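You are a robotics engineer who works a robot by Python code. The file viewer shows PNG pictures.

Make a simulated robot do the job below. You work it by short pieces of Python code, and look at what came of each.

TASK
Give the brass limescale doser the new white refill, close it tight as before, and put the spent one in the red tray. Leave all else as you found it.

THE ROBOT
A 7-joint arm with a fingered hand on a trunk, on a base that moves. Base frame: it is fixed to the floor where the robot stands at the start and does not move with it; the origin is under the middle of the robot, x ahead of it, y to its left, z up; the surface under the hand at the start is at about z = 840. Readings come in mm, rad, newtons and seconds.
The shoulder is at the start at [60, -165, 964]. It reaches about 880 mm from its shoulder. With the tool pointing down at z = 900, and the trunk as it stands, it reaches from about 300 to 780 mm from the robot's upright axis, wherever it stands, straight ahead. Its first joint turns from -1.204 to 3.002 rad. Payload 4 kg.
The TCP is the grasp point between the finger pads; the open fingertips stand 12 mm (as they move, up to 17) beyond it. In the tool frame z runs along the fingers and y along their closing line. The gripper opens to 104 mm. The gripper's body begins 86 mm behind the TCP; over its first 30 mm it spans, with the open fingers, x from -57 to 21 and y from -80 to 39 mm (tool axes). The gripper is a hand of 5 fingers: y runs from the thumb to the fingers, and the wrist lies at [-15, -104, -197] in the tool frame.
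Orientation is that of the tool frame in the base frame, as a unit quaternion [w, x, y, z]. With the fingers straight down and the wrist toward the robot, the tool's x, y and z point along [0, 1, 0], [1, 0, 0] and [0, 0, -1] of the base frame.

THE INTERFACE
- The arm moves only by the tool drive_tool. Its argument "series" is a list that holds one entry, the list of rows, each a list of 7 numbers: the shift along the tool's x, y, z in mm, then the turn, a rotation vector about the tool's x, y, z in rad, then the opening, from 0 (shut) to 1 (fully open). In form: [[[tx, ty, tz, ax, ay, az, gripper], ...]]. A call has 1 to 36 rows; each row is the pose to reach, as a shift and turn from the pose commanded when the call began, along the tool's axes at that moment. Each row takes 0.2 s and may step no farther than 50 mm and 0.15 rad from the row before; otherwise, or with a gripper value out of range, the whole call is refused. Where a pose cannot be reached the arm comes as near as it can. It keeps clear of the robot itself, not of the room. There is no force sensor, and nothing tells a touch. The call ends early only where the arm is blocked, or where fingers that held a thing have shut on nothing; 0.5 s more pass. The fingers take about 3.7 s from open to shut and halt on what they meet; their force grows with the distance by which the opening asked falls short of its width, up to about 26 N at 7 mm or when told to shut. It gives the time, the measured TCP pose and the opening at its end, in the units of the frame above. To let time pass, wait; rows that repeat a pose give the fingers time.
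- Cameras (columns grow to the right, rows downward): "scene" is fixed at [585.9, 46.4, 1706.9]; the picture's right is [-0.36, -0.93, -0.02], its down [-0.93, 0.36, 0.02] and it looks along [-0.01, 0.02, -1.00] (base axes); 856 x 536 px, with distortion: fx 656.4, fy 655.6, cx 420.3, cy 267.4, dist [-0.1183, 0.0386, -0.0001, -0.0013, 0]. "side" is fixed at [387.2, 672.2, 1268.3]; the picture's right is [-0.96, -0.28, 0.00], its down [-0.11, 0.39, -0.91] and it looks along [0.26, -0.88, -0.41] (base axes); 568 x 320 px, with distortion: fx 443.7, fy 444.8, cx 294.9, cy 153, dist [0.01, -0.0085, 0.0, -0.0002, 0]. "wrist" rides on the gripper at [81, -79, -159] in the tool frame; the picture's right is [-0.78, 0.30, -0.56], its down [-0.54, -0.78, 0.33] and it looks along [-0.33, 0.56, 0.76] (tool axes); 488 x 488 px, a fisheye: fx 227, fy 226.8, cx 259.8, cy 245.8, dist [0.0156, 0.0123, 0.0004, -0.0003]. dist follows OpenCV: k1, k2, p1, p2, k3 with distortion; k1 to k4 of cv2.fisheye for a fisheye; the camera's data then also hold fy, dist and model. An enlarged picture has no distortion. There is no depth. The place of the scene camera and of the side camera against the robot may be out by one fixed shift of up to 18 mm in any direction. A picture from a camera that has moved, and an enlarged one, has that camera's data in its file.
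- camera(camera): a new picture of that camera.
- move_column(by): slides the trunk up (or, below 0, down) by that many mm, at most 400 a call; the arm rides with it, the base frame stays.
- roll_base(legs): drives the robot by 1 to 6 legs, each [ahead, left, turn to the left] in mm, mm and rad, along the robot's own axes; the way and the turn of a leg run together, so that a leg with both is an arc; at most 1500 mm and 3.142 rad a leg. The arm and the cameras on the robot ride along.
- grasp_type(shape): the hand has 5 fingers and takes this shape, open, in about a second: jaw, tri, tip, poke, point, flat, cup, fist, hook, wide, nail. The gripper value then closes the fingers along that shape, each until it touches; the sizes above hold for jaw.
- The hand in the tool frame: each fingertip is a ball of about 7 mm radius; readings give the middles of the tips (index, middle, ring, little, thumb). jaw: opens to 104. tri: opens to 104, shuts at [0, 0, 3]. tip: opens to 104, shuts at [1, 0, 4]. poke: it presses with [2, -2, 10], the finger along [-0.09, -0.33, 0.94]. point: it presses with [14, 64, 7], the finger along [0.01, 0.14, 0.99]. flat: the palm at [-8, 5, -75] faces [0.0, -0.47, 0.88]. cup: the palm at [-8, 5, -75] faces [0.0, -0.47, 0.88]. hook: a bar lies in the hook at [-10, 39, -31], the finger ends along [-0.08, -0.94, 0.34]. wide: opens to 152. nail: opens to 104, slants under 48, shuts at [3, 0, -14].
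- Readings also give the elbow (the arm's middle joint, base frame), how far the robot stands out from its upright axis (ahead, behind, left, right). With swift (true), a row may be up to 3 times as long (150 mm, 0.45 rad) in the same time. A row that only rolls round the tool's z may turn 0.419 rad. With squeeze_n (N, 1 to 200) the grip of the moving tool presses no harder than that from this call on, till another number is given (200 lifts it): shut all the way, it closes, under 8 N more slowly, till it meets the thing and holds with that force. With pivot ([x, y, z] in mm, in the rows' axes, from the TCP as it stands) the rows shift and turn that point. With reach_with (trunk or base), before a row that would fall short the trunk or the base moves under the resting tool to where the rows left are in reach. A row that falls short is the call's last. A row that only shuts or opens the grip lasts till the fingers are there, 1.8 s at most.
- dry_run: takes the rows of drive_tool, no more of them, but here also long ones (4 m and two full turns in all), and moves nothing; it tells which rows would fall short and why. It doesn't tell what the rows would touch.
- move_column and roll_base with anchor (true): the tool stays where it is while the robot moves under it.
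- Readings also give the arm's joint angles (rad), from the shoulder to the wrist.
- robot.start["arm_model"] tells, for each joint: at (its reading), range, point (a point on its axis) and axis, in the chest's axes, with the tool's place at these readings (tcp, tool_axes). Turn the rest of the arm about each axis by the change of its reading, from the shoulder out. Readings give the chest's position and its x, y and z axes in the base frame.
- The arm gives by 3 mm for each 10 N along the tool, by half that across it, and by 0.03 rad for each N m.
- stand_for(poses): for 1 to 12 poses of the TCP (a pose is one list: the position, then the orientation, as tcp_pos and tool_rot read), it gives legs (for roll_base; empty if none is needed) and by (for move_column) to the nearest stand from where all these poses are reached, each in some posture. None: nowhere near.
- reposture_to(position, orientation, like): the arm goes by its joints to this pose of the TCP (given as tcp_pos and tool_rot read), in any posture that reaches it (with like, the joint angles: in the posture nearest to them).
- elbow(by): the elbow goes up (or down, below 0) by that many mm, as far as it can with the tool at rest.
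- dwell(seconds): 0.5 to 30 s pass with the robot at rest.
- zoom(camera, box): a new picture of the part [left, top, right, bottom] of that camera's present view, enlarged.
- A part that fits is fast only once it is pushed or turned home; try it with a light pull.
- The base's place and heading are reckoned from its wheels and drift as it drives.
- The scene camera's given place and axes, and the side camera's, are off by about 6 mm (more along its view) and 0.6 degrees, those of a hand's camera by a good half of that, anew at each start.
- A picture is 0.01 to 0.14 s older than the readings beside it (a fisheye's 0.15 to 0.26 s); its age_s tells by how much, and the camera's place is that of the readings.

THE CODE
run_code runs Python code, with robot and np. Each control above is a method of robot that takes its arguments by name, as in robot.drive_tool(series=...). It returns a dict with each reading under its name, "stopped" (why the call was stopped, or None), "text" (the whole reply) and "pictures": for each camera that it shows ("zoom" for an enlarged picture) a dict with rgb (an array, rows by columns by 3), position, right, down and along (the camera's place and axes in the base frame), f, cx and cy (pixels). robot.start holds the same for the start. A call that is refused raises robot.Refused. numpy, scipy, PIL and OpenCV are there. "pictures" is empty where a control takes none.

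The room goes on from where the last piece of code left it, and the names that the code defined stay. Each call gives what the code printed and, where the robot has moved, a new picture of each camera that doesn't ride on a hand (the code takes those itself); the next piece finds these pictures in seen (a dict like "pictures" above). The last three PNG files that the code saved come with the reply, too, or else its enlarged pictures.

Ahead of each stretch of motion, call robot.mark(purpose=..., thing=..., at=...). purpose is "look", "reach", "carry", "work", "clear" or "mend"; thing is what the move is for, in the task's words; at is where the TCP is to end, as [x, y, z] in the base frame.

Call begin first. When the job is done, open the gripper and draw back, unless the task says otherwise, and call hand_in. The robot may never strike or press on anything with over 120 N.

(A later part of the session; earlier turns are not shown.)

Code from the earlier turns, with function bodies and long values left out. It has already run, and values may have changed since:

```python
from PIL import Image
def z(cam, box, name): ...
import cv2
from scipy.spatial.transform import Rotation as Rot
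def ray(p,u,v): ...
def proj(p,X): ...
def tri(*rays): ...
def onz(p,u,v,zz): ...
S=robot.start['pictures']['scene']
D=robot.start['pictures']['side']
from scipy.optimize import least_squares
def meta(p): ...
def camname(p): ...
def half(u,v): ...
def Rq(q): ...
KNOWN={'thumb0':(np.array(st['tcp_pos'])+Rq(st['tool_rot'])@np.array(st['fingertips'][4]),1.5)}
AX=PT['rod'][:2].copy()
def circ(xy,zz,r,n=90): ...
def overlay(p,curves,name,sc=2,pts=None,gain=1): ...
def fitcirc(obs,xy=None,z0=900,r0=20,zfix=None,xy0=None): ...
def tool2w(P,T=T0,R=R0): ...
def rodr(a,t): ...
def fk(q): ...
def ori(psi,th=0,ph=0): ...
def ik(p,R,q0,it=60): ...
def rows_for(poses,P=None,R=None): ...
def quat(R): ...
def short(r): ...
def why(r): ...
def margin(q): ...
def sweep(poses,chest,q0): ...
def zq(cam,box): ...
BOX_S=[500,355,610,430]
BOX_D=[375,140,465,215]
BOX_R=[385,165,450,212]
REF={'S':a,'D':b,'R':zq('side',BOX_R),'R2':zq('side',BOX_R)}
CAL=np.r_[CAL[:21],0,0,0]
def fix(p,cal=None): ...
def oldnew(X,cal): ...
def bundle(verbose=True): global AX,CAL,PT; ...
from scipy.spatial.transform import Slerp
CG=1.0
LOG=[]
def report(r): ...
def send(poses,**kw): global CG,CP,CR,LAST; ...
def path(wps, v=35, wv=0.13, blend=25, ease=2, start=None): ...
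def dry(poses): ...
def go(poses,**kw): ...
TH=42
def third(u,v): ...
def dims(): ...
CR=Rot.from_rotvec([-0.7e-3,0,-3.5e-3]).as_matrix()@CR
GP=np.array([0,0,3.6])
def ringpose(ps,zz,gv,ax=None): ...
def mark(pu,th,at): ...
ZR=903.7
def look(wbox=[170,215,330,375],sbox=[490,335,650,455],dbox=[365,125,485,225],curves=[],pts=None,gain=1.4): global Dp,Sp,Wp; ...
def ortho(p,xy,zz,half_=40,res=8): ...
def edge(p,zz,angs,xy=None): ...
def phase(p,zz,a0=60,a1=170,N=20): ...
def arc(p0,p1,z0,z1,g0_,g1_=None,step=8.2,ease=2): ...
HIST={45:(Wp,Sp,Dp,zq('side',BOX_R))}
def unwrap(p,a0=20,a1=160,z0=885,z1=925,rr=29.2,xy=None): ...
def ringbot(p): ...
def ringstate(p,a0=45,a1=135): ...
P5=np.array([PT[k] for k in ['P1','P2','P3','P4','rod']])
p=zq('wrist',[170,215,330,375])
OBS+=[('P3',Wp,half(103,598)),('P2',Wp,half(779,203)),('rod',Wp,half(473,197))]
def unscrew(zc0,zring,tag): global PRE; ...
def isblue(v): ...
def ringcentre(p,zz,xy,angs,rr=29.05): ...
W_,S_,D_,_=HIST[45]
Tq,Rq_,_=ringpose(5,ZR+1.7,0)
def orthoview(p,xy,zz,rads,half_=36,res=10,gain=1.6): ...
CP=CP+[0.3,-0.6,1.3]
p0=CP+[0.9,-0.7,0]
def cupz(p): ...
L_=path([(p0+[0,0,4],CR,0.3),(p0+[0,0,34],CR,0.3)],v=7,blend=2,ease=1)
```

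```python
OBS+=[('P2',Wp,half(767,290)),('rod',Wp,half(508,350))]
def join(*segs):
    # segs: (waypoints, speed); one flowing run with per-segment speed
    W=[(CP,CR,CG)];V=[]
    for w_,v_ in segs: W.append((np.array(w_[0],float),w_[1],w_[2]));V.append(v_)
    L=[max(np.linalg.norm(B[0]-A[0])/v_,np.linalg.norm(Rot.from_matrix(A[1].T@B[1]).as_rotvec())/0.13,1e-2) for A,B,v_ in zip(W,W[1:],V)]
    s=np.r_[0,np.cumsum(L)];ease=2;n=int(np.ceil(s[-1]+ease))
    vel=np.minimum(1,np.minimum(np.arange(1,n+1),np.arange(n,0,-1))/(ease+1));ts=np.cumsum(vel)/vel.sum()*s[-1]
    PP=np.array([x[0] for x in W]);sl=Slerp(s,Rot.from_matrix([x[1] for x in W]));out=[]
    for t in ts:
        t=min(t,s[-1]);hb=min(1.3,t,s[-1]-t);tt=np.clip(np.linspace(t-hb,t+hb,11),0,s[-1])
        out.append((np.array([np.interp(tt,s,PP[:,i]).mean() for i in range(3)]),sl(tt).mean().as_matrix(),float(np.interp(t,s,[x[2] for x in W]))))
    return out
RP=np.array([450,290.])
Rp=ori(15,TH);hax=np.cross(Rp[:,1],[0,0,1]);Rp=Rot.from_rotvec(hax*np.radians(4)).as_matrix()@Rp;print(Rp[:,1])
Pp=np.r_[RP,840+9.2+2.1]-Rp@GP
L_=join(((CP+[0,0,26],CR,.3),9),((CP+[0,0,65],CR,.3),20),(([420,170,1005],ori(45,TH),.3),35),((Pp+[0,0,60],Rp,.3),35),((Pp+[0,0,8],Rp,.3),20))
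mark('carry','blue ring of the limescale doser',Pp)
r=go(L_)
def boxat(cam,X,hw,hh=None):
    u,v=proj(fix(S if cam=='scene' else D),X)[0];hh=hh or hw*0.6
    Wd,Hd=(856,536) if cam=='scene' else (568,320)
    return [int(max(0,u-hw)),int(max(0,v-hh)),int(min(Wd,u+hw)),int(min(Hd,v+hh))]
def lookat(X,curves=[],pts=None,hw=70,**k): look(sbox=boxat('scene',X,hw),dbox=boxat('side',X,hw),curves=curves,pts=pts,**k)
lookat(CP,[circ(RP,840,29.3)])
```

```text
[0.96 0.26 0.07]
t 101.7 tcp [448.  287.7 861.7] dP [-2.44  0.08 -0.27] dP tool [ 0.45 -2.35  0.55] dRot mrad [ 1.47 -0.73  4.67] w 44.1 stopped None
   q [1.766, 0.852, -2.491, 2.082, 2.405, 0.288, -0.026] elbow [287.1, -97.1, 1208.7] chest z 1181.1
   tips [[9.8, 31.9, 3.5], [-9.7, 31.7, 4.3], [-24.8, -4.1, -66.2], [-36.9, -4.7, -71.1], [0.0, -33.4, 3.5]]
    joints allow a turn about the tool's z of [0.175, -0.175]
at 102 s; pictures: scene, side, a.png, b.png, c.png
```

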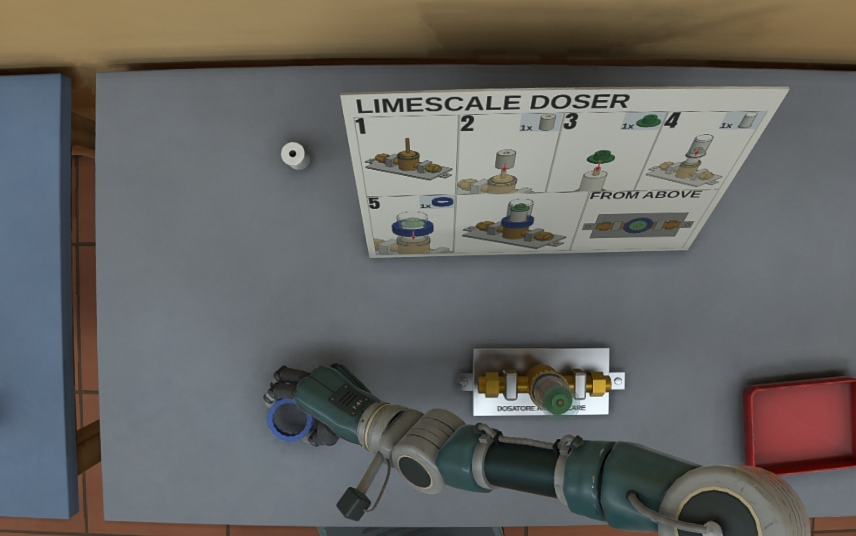

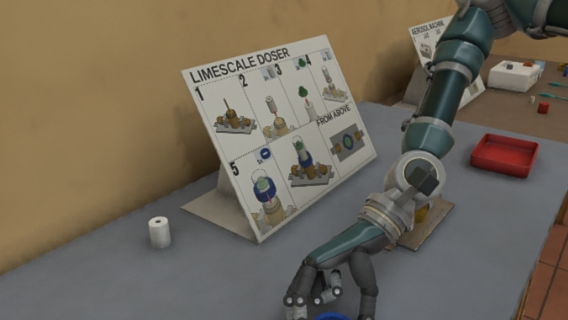

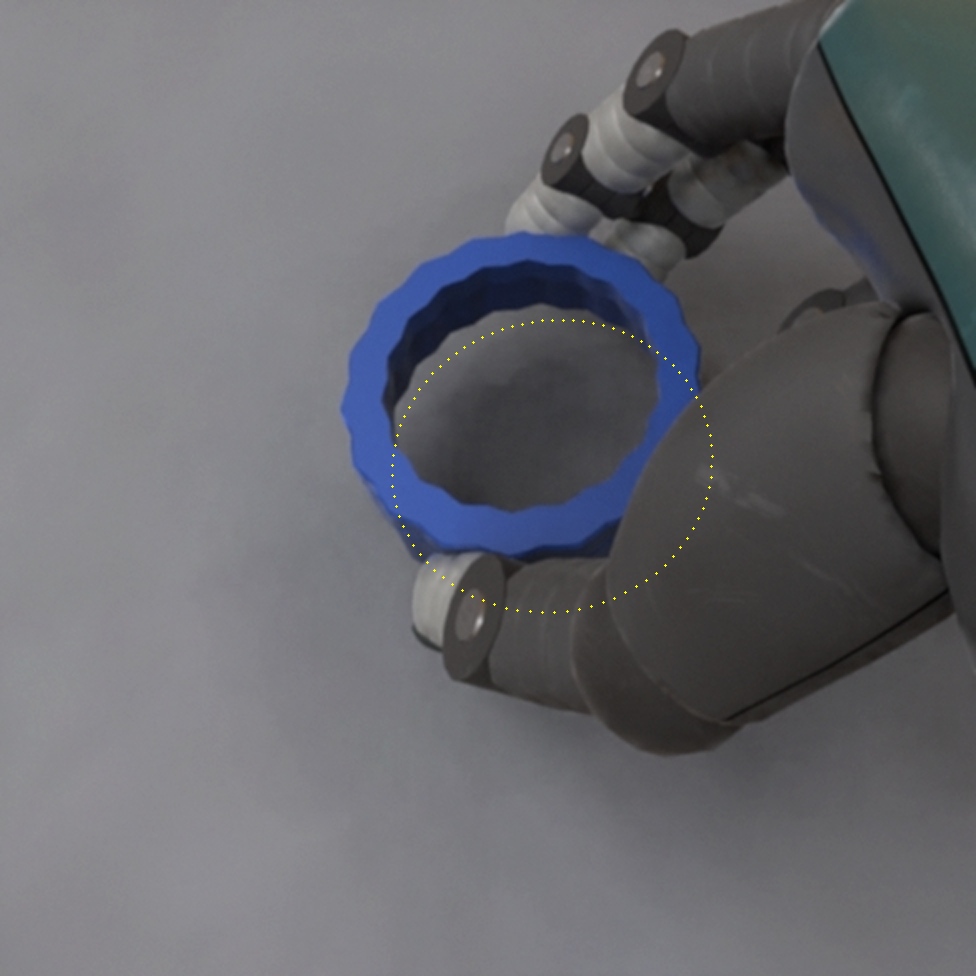

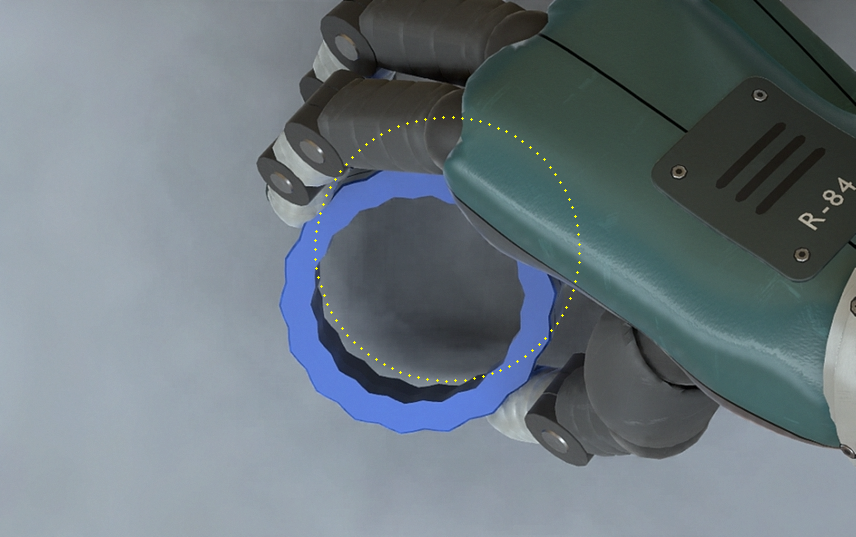

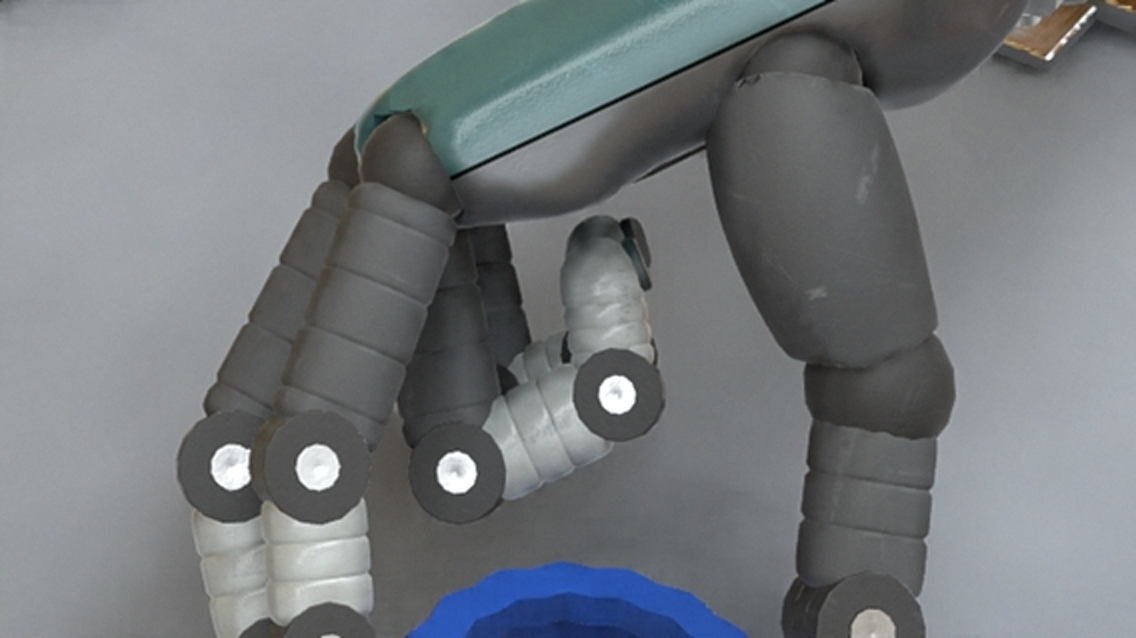

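```python
r=go(path([(Pp,Rp,.3)],v=5,ease=1)+[(Pp,Rp,0.68)])
Rt=ori(20)
CUPG=np.r_[AX+[0.3,0],960.]
L_=join(((CP+[0,0,45],CR,.68),20),(([410,130,1025],ori(20,15),.66),35),((CUPG+[0,0,65],Rt,.62),35),((CUPG+[0,0,32],Rt,.62),20))
mark('reach','clear cup of the limescale doser',CUPG)
r=go(L_)
look(pts=P5,dbox=[360,100,480,210])
```

```text
t 103.7 tcp [449.7 288.4 854.5] dP [-0.74  0.78  0.53] dP tool [ 1.08 -0.48  0.21] dRot mrad [1.1  1.89 5.69] w 75.0 stopped None
   q [1.735, 0.852, -2.477, 2.065, 2.386, 0.288, -0.023] elbow [286.8, -96.2, 1202.9] chest z 1181.1
   tips [[8.2, 43.1, 4.3], [-9.1, 45.0, 4.1], [-25.0, -7.1, -54.8], [-36.1, -9.1, -61.9], [1.1, -44.9, 3.2]]
    joints allow a turn about the tool's z of [0.175, -0.175]
would fall short: row 5, 6, 7, 8, 9, 10, 11, 12, 13, 14, 15, 16, 17 (row 5: joint 3, 5 at its end (1 is at the shoulder); short by 29.0 mm and 0.07 rad; another posture of the arm reaches the last pose; with reach_with the robot looks for a place from which the rows are in reach)
fingertips at the last pose, as now bent (base frame): [[405.0, -7.0, 988.0], [413.0, -23.0, 988.0], [369.0, -56.0, 1047.0], [371.0, -67.0, 1054.0], [325.0, -44.0, 989.0]]
Traceback (most recent call last):
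  File "code33", line 6, in <module>
    r=go(L_)
  File "code15", line 86, in go
    assert dry(poses)
           ~~~^^^^^^^
AssertionError
at 104 s; pictures: scene, side
```

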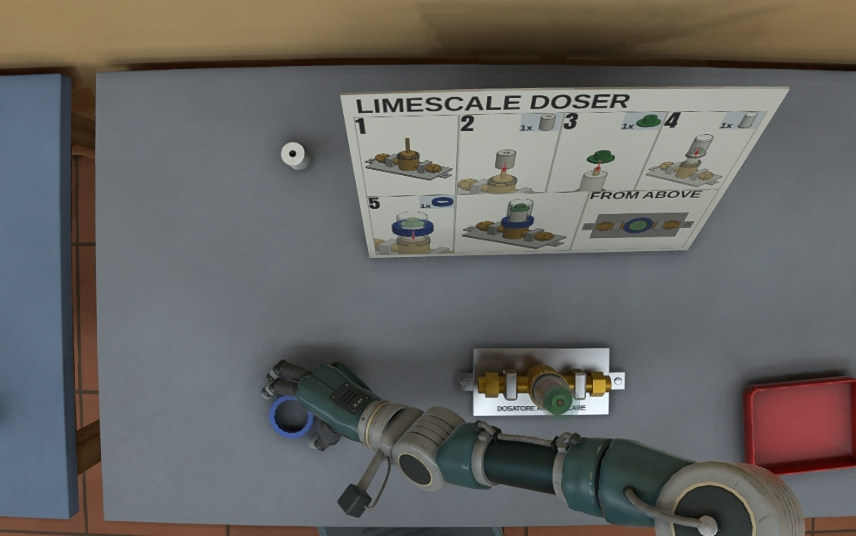

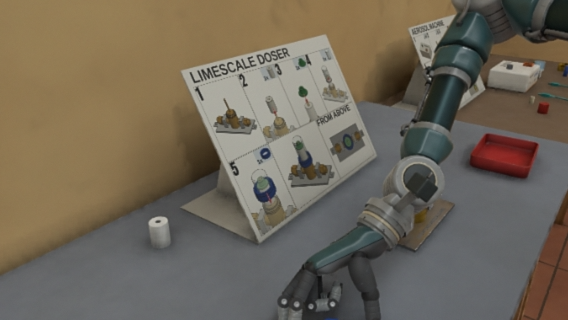

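```python
for ps,th in [(45,42),(40,35),(30,42),(50,30),(20,42),(60,42)]:
  for pe in (20,35):
    Rt=ori(pe)
    L_=join(((CP+[0,0,45],CR,.68),20),(([420,160,1010],ori(ps,th),.66),35),((CUPG+[0,0,65],Rt,.62),35),((CUPG+[0,0,32],Rt,.62),20))
    r=robot.dry_run(series=[rows_for(L_)]);print(ps,th,pe,len(L_),short(r),why(r))
```

```text
45 42 20 18 [] 
45 42 35 17 [] 
40 35 20 17 [] 
40 35 35 17 [] 
30 42 20 17 [] 
30 42 35 17 [] 
50 30 20 17 [] 
50 30 35 17 [] 
20 42 20 17 [6, 7] joint 3, 5 at its end (1 is at the shoulder)
20 42 35 17 [5, 6, 7] joint 3, 5 at its end (1 is at the shoulder)
60 42 20 20 [] 
60 42 35 19 []
at 104 s; pictures: scene, side
```

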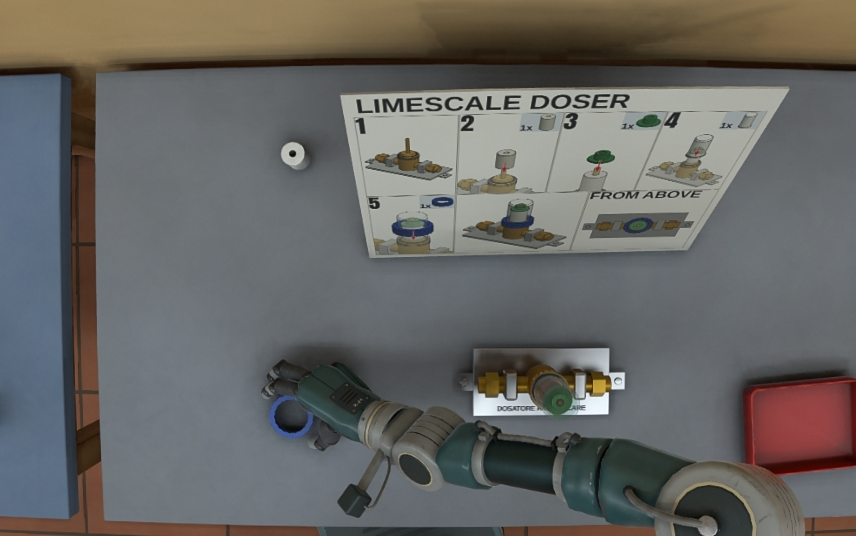

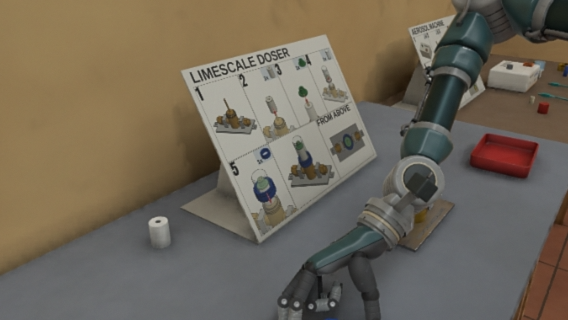

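```python
Rt=ori(25)
L_=join(((CP+[0,0,45],CR,.68),20),(([420,160,1010],ori(40,36),.66),35),((CUPG+[0,0,65],Rt,.62),35),((CUPG+[0,0,32],Rt,.62),16))
mark('reach','clear cup of the limescale doser',CUPG)
r=go(L_)
look(pts=P5,dbox=[360,100,480,210])
```

```text
t 108.2 tcp [367.7 -31.7 992. ] dP [-0.47 -1.88  0.  ] dP tool [-1.51 -1.22  0.  ] dRot mrad [1.07 1.69 1.16] w 66.0 stopped None
   q [2.077, 1.904, -1.927, 2.238, 1.581, -1.126, -0.099] elbow [-22.6, -170.8, 1124.6] chest z 1180.6
   tips [[8.5, 39.1, 4.0], [-8.8, 40.4, 4.6], [-25.0, -7.1, -54.8], [-36.1, -7.7, -62.5], [-0.2, -39.7, 3.4]]
    joints allow a turn about the tool's z of [2.618, -3.142]
at 108 s; pictures: scene, side, a.png, b.png, c.png
```

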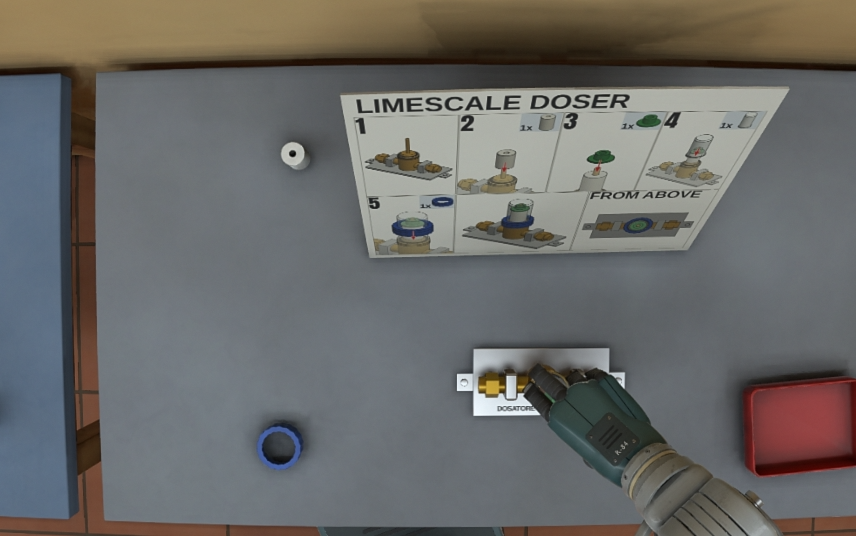

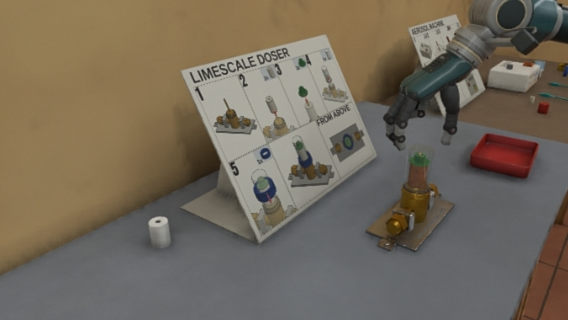

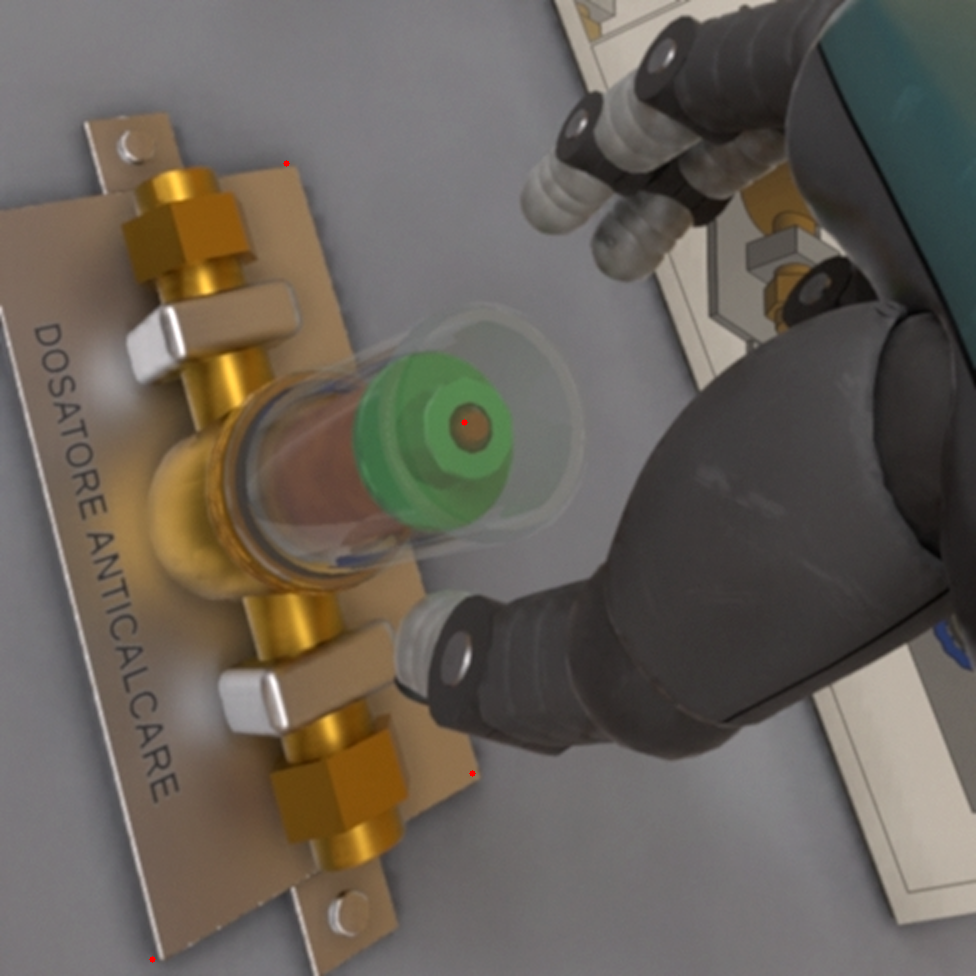

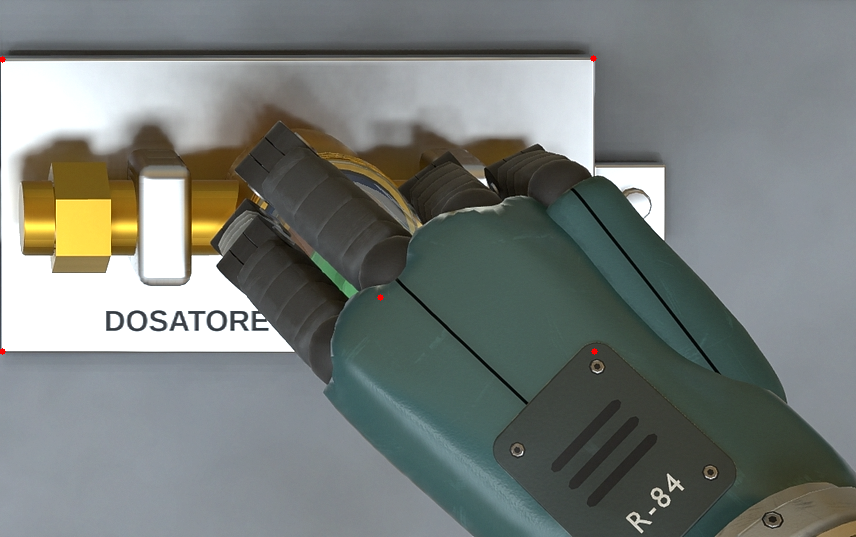

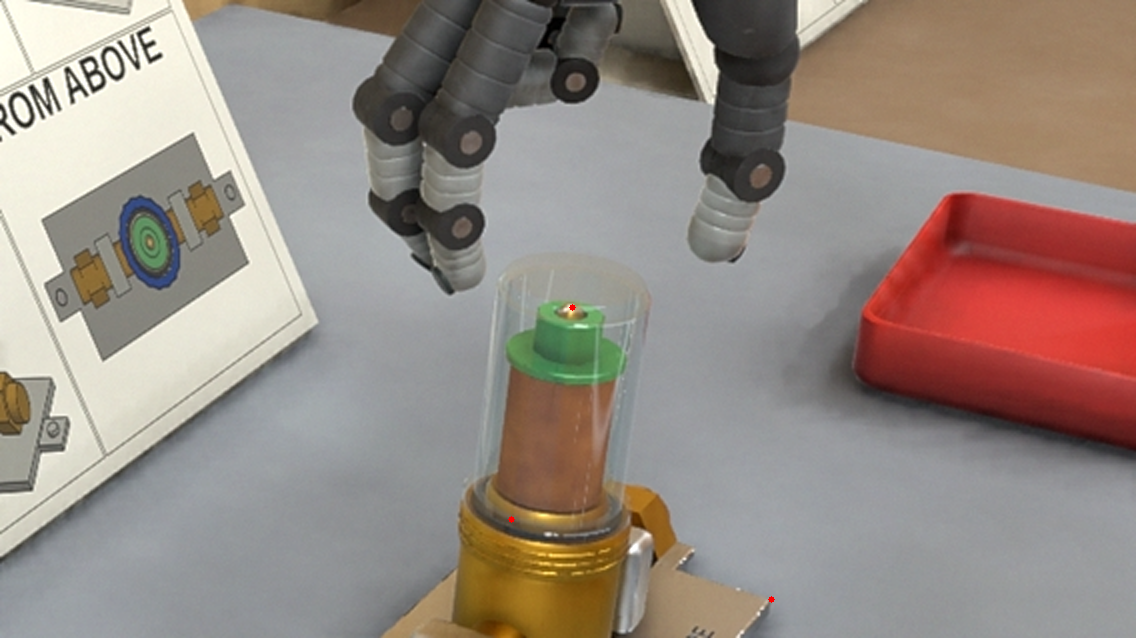

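```python
OBS+=[('P1',Wp,half(296,167)),('P3',Wp,half(162,958)),('P4',Wp,half(479,777)),('rod',Wp,half(476,426))]
REF['cupW']=Wp;REF['cupD']=Dp;REF['cupR']=zq('side',BOX_R);REF['cupD2']=zq('side',BOX_D);REF['cupPose']=(CP.copy(),CR.copy())
import inspect
def bundle2():
    global CAL,PT,AX,WC
    names=sorted(set(o[0] for o in OBS))
    X0=[KNOWN[n][0] if n in KNOWN else tri(*[ray(fix(o[1]),*o[2]) for o in OBS if o[0]==n])[0] for n in names]
    keys=sorted(set(tuple(o[1]['position']) for o in OBS if camname(o[1])=='wrist'))
    sig=np.array([9,9,9, 3,3,5,6,6,6, 3,3,5,6,6,6, 2,2,3,3.5,3.5,3.5, 4,4,8]);N=len(names)
    def res(x,v=False):
        cal=x[:24];P=dict(zip(names,x[24:24+3*N].reshape(-1,3)));W=dict(zip(keys,x[24+3*N:].reshape(-1,6)))
        r=list(cal/sig)
        for k_ in keys: r+=list(W[k_]/[.7,.7,.7,2.5,2.5,2.5])
        for n,p,uv in OBS:
            o,d=ray(fix(p,cal),*uv)
            if camname(p)=='wrist':
                ww=W[tuple(p['position'])];o=o+ww[:3]+np.cross(ww[3:]*1e-3,-190*np.array(p['along']));d=d+np.cross(ww[3:]*1e-3,d)
            e=np.cross(P[n]-o,d);s=1.5 if 'dist' in p else 0.35
            if v and np.linalg.norm(e)>0.6: print(n,camname(p),round(np.linalg.norm(e),2),end='; ')
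            r+=list(e/s)
        for n,(X,s) in KNOWN.items():
            if n in P: r+=list((P[n]-(oldnew(X,cal) if n=='thumb0' else X))/(s*1.3))
        m=(P['P1']+P['P2']+P['P3']+P['P4'])/4
        r+=[(P[k][2]-m[2])/0.2 for k in ['P1','P2','P3','P4']]+list((P['rod'][:2]-m[:2])/0.2)+[(m[2]-844)/3,(P['ref'][2]-m[2]-36.5)/1.0]
        return np.array(r)
    s=least_squares(res,np.r_[CAL,np.ravel(X0),np.zeros(6*len(keys))],max_nfev=6);res(s.x,True)
    CAL=s.x[:24];PT=dict(zip(names,s.x[24:24+3*N].reshape(-1,3)));AX=PT['rod'][:2].copy();WC=dict(zip(keys,s.x[24+3*N:].reshape(-1,6)))
    print('\ncost',s.cost,'CAL',CAL);print({n:PT[n] for n in ('P1','rod','ref')})
OBS+=[('iPIP2',Wp,half(661,56)),('iPIP2',Dp,half(471,142)),('iDIP2',Wp,half(576,125)),('iDIP2',Dp,half(461,227)),('tIP2',Wp,half(456,658)),('tIP2',Dp,half(761,176))]
bundle2();dims();print(WC[tuple(Wp['position'])])
print([ringstate(p) for p in [REF['R']]])
```

```text
P1 wrist 0.72; rod side 0.63; B1 scene 0.85; B1 side 1.09; B1 wrist 2.65; B2 scene 0.83; B2 side 0.74; B3 scene 0.96; B3 side 1.45; B3 wrist 0.88; P3 wrist 0.71; iPIP wrist 0.72; iDIP wrist 0.69; tIP wrist 0.94; tIP scene 0.82; 
cost 53.87520330137663 CAL [-7.13  5.01  0.14  0.65  1.05  6.48 -0.27  5.43  1.18 -0.63 -1.9  -4.12 -1.35  0.3   1.04 -0.   -2.79 -6.81  2.35 -1.27 -1.08  0.27 -1.46 -5.15]
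{'P1': array([441.88,  36.49, 845.74]), 'rod': array([367.84, -30.54, 968.95]), 'ref': array([759.02, 158.2 , 882.62])}
ring top [913.82  29.4  367.71 -30.08]
ring bot [894.27  29.22]
cup top [977.01  21.74 368.82 -30.76]
flange top [953.93  16.91 367.69 -30.78]
knob top [966.34   9.3  367.59 -30.57]
ref top [882.21  15.08 758.85 158.21]
ref bot [840.77  14.84 758.81 158.16]
[-1.2   1.07  0.05  1.    1.97  1.53]
[{'z': np.float64(894.29), 'phase': np.float64(8.86), 'amp': np.float64(0.28), 'n': 630}]
at 108 s; pictures: 218_zoom.png, 219_zoom.png
```

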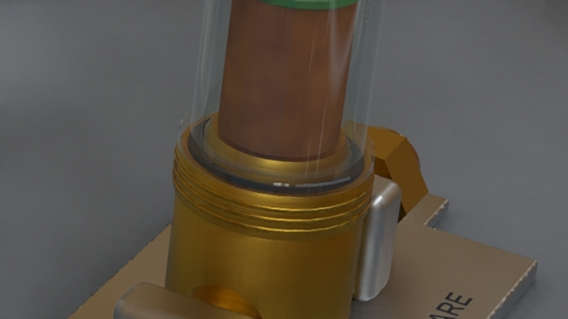

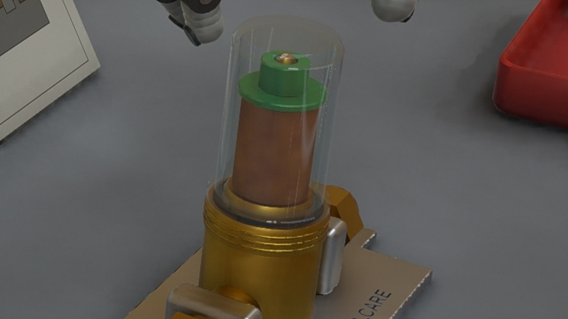

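```python
P5=np.array([PT[k] for k in ['P1','P2','P3','P4','rod']])
sR=zq('scene',[240,420,320,472])
CP=CP+[-1.4,-0.5,0];LOG.clear()
CUPG=np.r_[AX,961.]
mark('reach','clear cup of the limescale doser',CUPG)
r=go(path([(CUPG,Rt,.56)],v=10,ease=1)+[(CUPG,Rt,0.25)],squeeze_n=12)
look(pts=P5,dbox=[360,115,480,215])
overlay(sR,[],'b.png',1,gain=1.5)
```

```text
t 110.9 tcp [368.1 -29.8 961.7] dP [0.26 0.74 0.7 ] dP tool [ 0.56  0.55 -0.7 ] dRot mrad [ 1.69 -1.07  1.16] w 36.1 stopped None
   q [2.07, 1.92, -2.026, 2.238, 1.52, -1.045, -0.115] elbow [-28.3, -169.8, 1125.9] chest z 1180.7
   tips [[8.7, 22.7, 3.7], [-8.6, 23.4, 3.9], [-24.1, -6.9, -60.1], [-35.0, -8.1, -66.4], [0.4, -27.0, 2.9]]
    joints allow a turn about the tool's z of [2.443, -3.316]
at 111 s; pictures: scene, side, a.png, c.png, b.png
```

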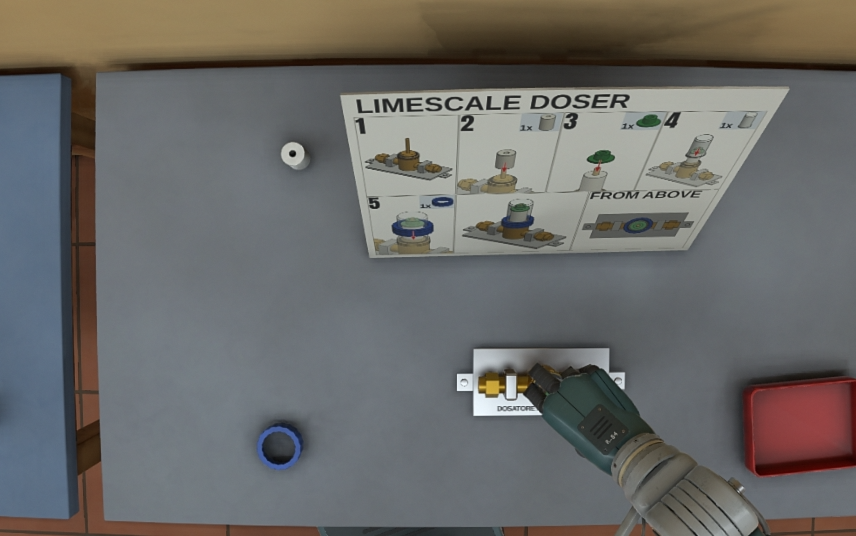

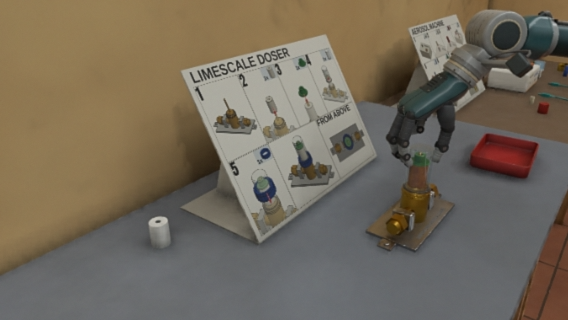

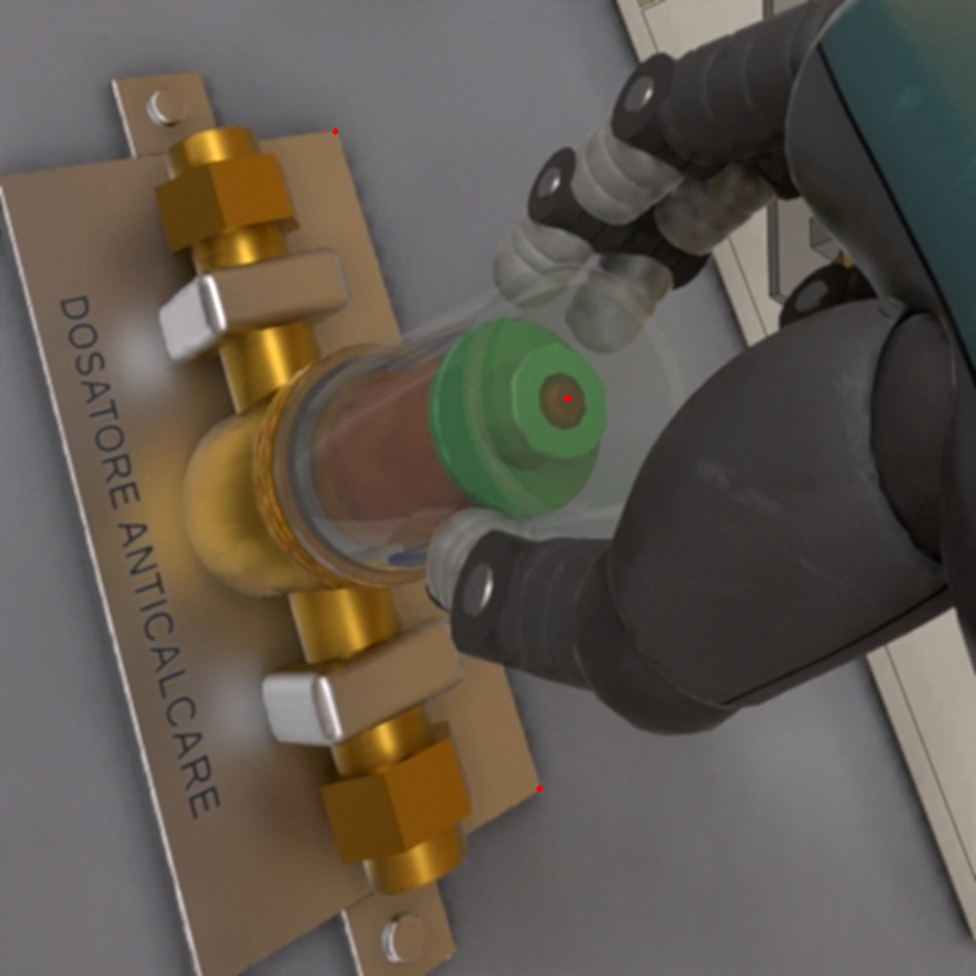

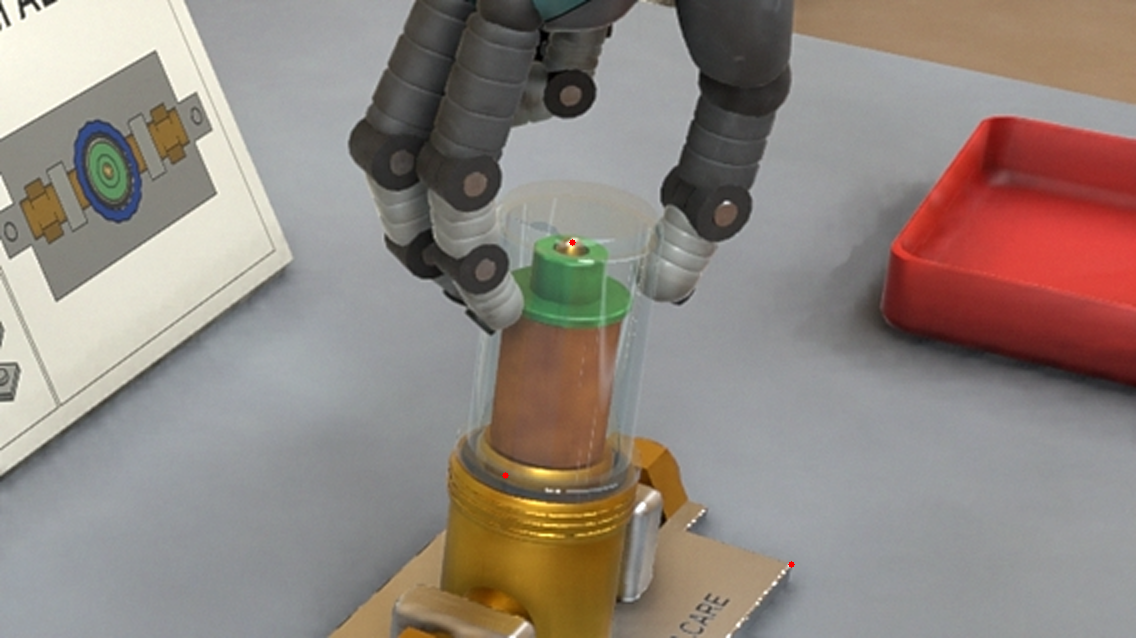

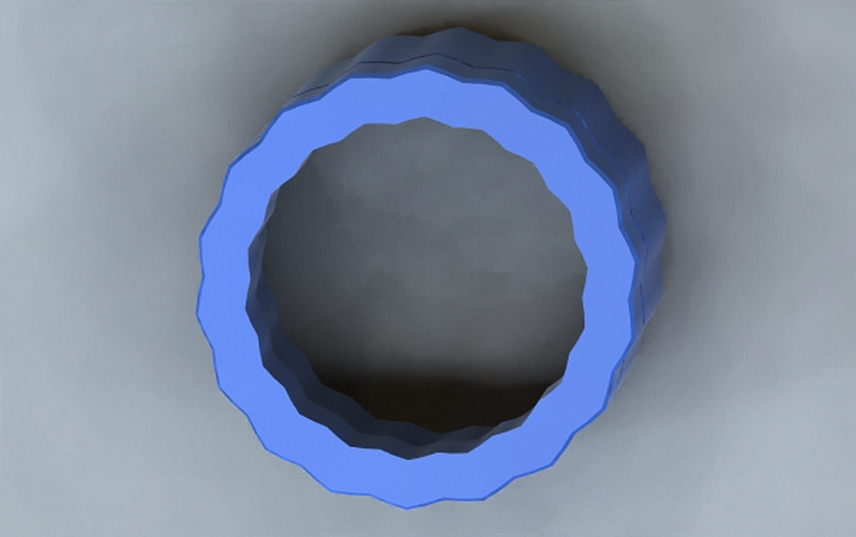

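```python
def vplane(p,xy,z0,z1,hw=32,res=9,gain=1.6):
    # picture warped on the upright plane through xy that faces the camera
    q=fix(p);d=np.r_[xy-q['position'][:2],0];d/=np.linalg.norm(d);u=np.cross(d,[0,0,1])
    s,zz=np.meshgrid(np.arange(-hw,hw,1/res),np.arange(z1,z0,-1/res))
    uv=proj(q,np.c_[xy[0]+s.ravel()*u[0],xy[1]+s.ravel()*u[1],zz.ravel()]).astype(np.float32)
    im=cv2.remap(p['rgb'],uv[:,0].reshape(s.shape),uv[:,1].reshape(s.shape),cv2.INTER_CUBIC)
    return np.clip(im*gain,0,255).astype(np.uint8),u
def vview(p,xy,z0,z1,marks=(),zs=(),hw=32,res=9,gain=1.6):
    im,u=vplane(p,xy,z0,z1,hw,res,gain)
    for m in marks: im[::8,int(round((m+hw)*res))]=(255,255,0)
    for zz in zs: im[int(round((z1-zz)*res)),::8]=(255,0,0)
    print(camname(p),'right =',u);return im
pD=zq('side',BOX_D)
Image.fromarray(np.hstack([vview(x,AX,885,995,(-21.5,0,21.5),(969,906)) for x in (REF['cupD2'],pD)])).save('a.png')
Image.fromarray(np.hstack([vview(x,AX,860,1010,(-21.5,0,21.5),(969,906),res=6,gain=1.3) for x in (REF['cupW'],Wp)])).save('b.png')
```

```text
side right = [-1.    0.02  0.  ]
side right = [-1.    0.02  0.  ]
wrist right = [-0.36 -0.93  0.  ]
wrist right = [-0.37 -0.93  0.  ]
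at 111 s; pictures: a.png, b.png
```

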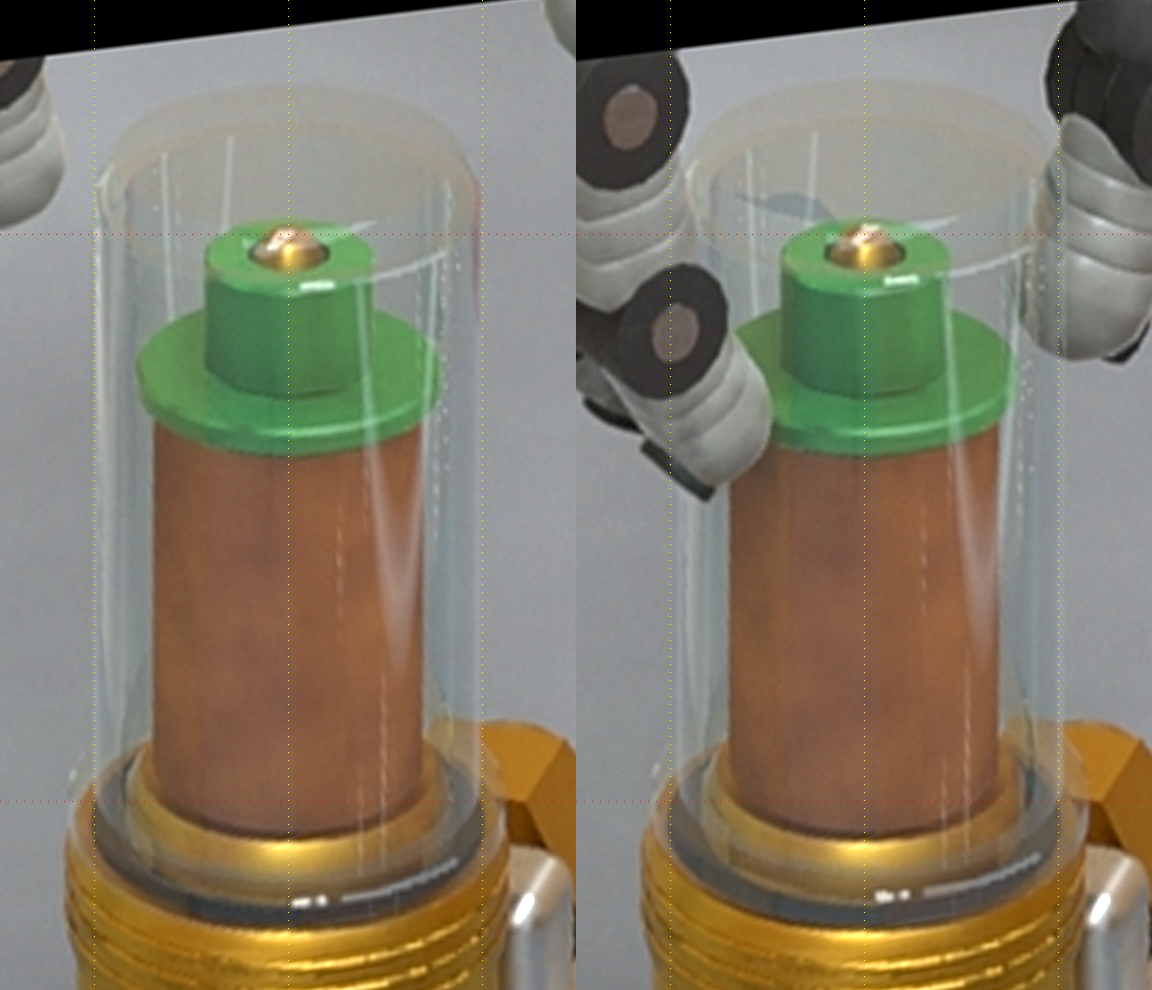

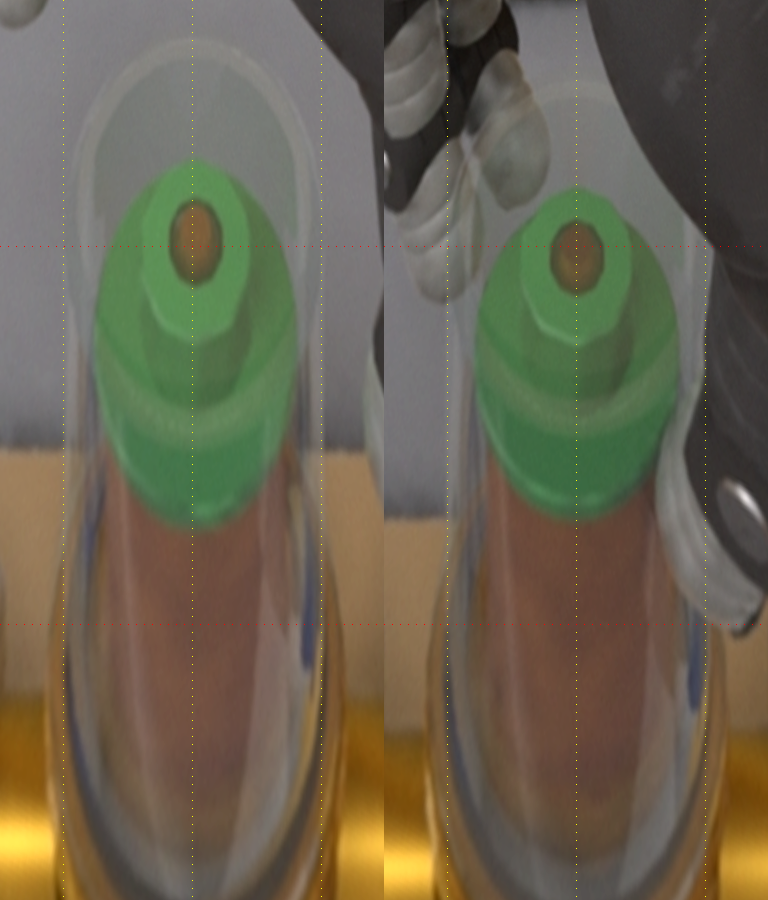

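```python
CUP0=CUPG+Rt[:,1]*1.0
CUPP=np.array([505,165.])
mark('carry','clear cup of the limescale doser',np.r_[CUPP,895])
r=go(join(((CUP0+[0,0,2],Rt,.25),3),((CUP0+[0,0,30],Rt,.25),7)))
pD=zq('side',[365,120,475,215]);Wp=zq('wrist',[170,215,330,375])
Image.fromarray(np.hstack([vview(pD,AX,885,1025,(-21.5,0,21.5),(969,936),res=7),vview(Wp,AX,885,1025,(-21.5,0,21.5),(969,936),res=7,gain=1.3)])).save('a.png')
```

```text
t 112.6 tcp [369.3 -29.1 989.9] dP [ 0.56  1.02 -1.1 ] dP tool [0.69 0.93 1.1 ] dRot mrad [ 0.   0.  -1.6] w 36.1 stopped None
   q [2.084, 1.902, -1.941, 2.241, 1.573, -1.121, -0.093] elbow [-20.7, -169.7, 1127.9] chest z 1180.7
   tips [[8.7, 22.7, 3.7], [-8.6, 23.4, 3.9], [-25.5, -4.5, -65.4], [-37.1, -6.8, -71.2], [0.4, -27.0, 2.9]]
    joints allow a turn about the tool's z of [2.618, -3.142]
side right = [-1.    0.02  0.  ]
wrist right = [-0.38 -0.92  0.  ]
at 113 s; pictures: scene, side, a.png
```

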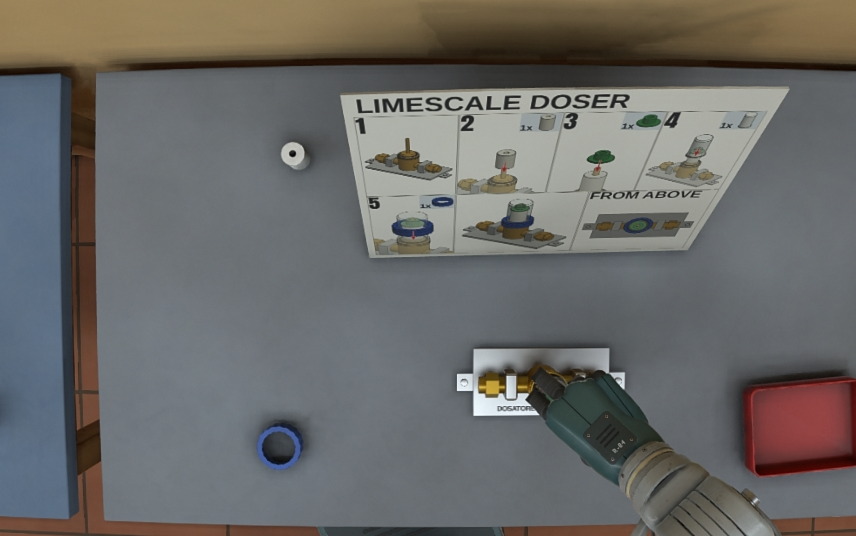

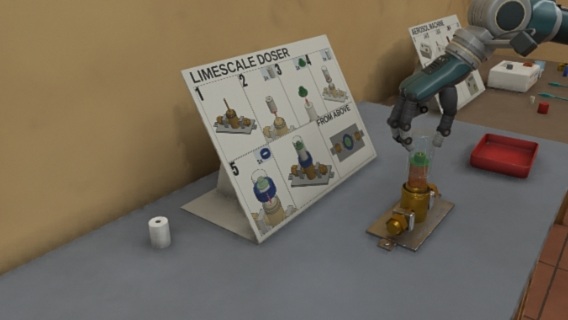

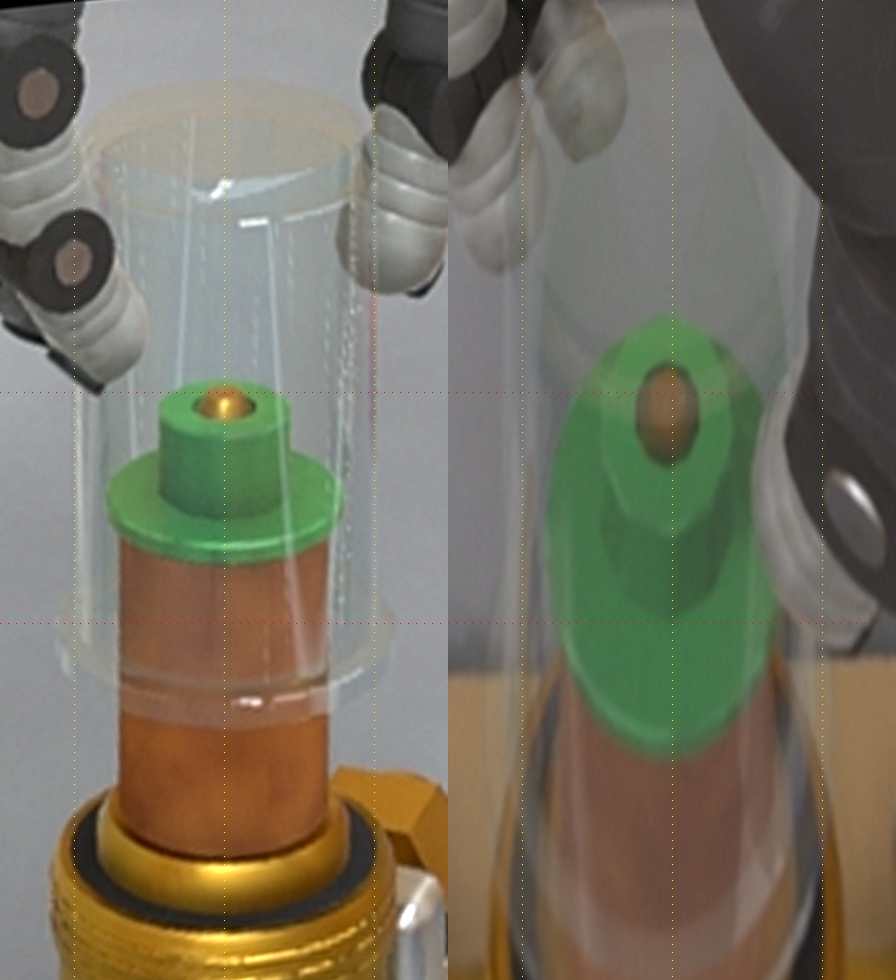

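```python
CUPT=np.r_[CUPP,897.2]
L_=join(((CUP0+[0,0,55],Rt,.25),8),((CUP0+[0,0,90],Rt,.25),16),((np.r_[CUPP*0.6+AX*0.4,1040],Rt,.25),32),((CUPT+[0,0,60],Rt,.25),32),((CUPT+[0,0,12],Rt,.25),20),((CUPT,Rt,.25),6))
r=go(L_)
pD=zq('side',boxat('side',CUPT-[0,0,20],55,45));Wp=zq('wrist',[170,215,330,375])
cxy=CUPP-Rt[:2,1]*1.0
Image.fromarray(np.hstack([vview(pD,cxy,815,945,(-21.5,0,21.5),(841.3,),res=7),vview(Wp,cxy,770,900,(-21.5,0,21.5),(841.3,),res=7,gain=1.3)])).save('a.png')
REF['gS']=zq('scene',BOX_S);REF['gD']=zq('side',BOX_D)
overlay(REF['gS'],[],'b.png',1,gain=1.3);overlay(REF['gD'],[],'c.png',2,gain=1.5)
```

```text
t 117.2 tcp [505.  165.7 897.5] dP [0.  0.7 0.3] dP tool [ 0.63  0.3  -0.3 ] dRot mrad [2.76 0.61 1.16] w 36.1 stopped None
   q [1.733, 1.058, -2.044, 2.084, 0.969, -0.745, 0.862] elbow [236.8, -135.2, 1201.2] chest z 1180.7
   tips [[8.7, 22.7, 3.7], [-8.6, 23.4, 3.9], [-25.5, -4.5, -65.4], [-37.1, -6.8, -71.2], [0.4, -27.0, 2.9]]
    joints allow a turn about the tool's z of [2.269, -0.349]
side right = [-0.97 -0.23  0.  ]
wrist right = [-0.38 -0.93  0.  ]
at 117 s; pictures: scene, side, a.png, b.png, c.png
```

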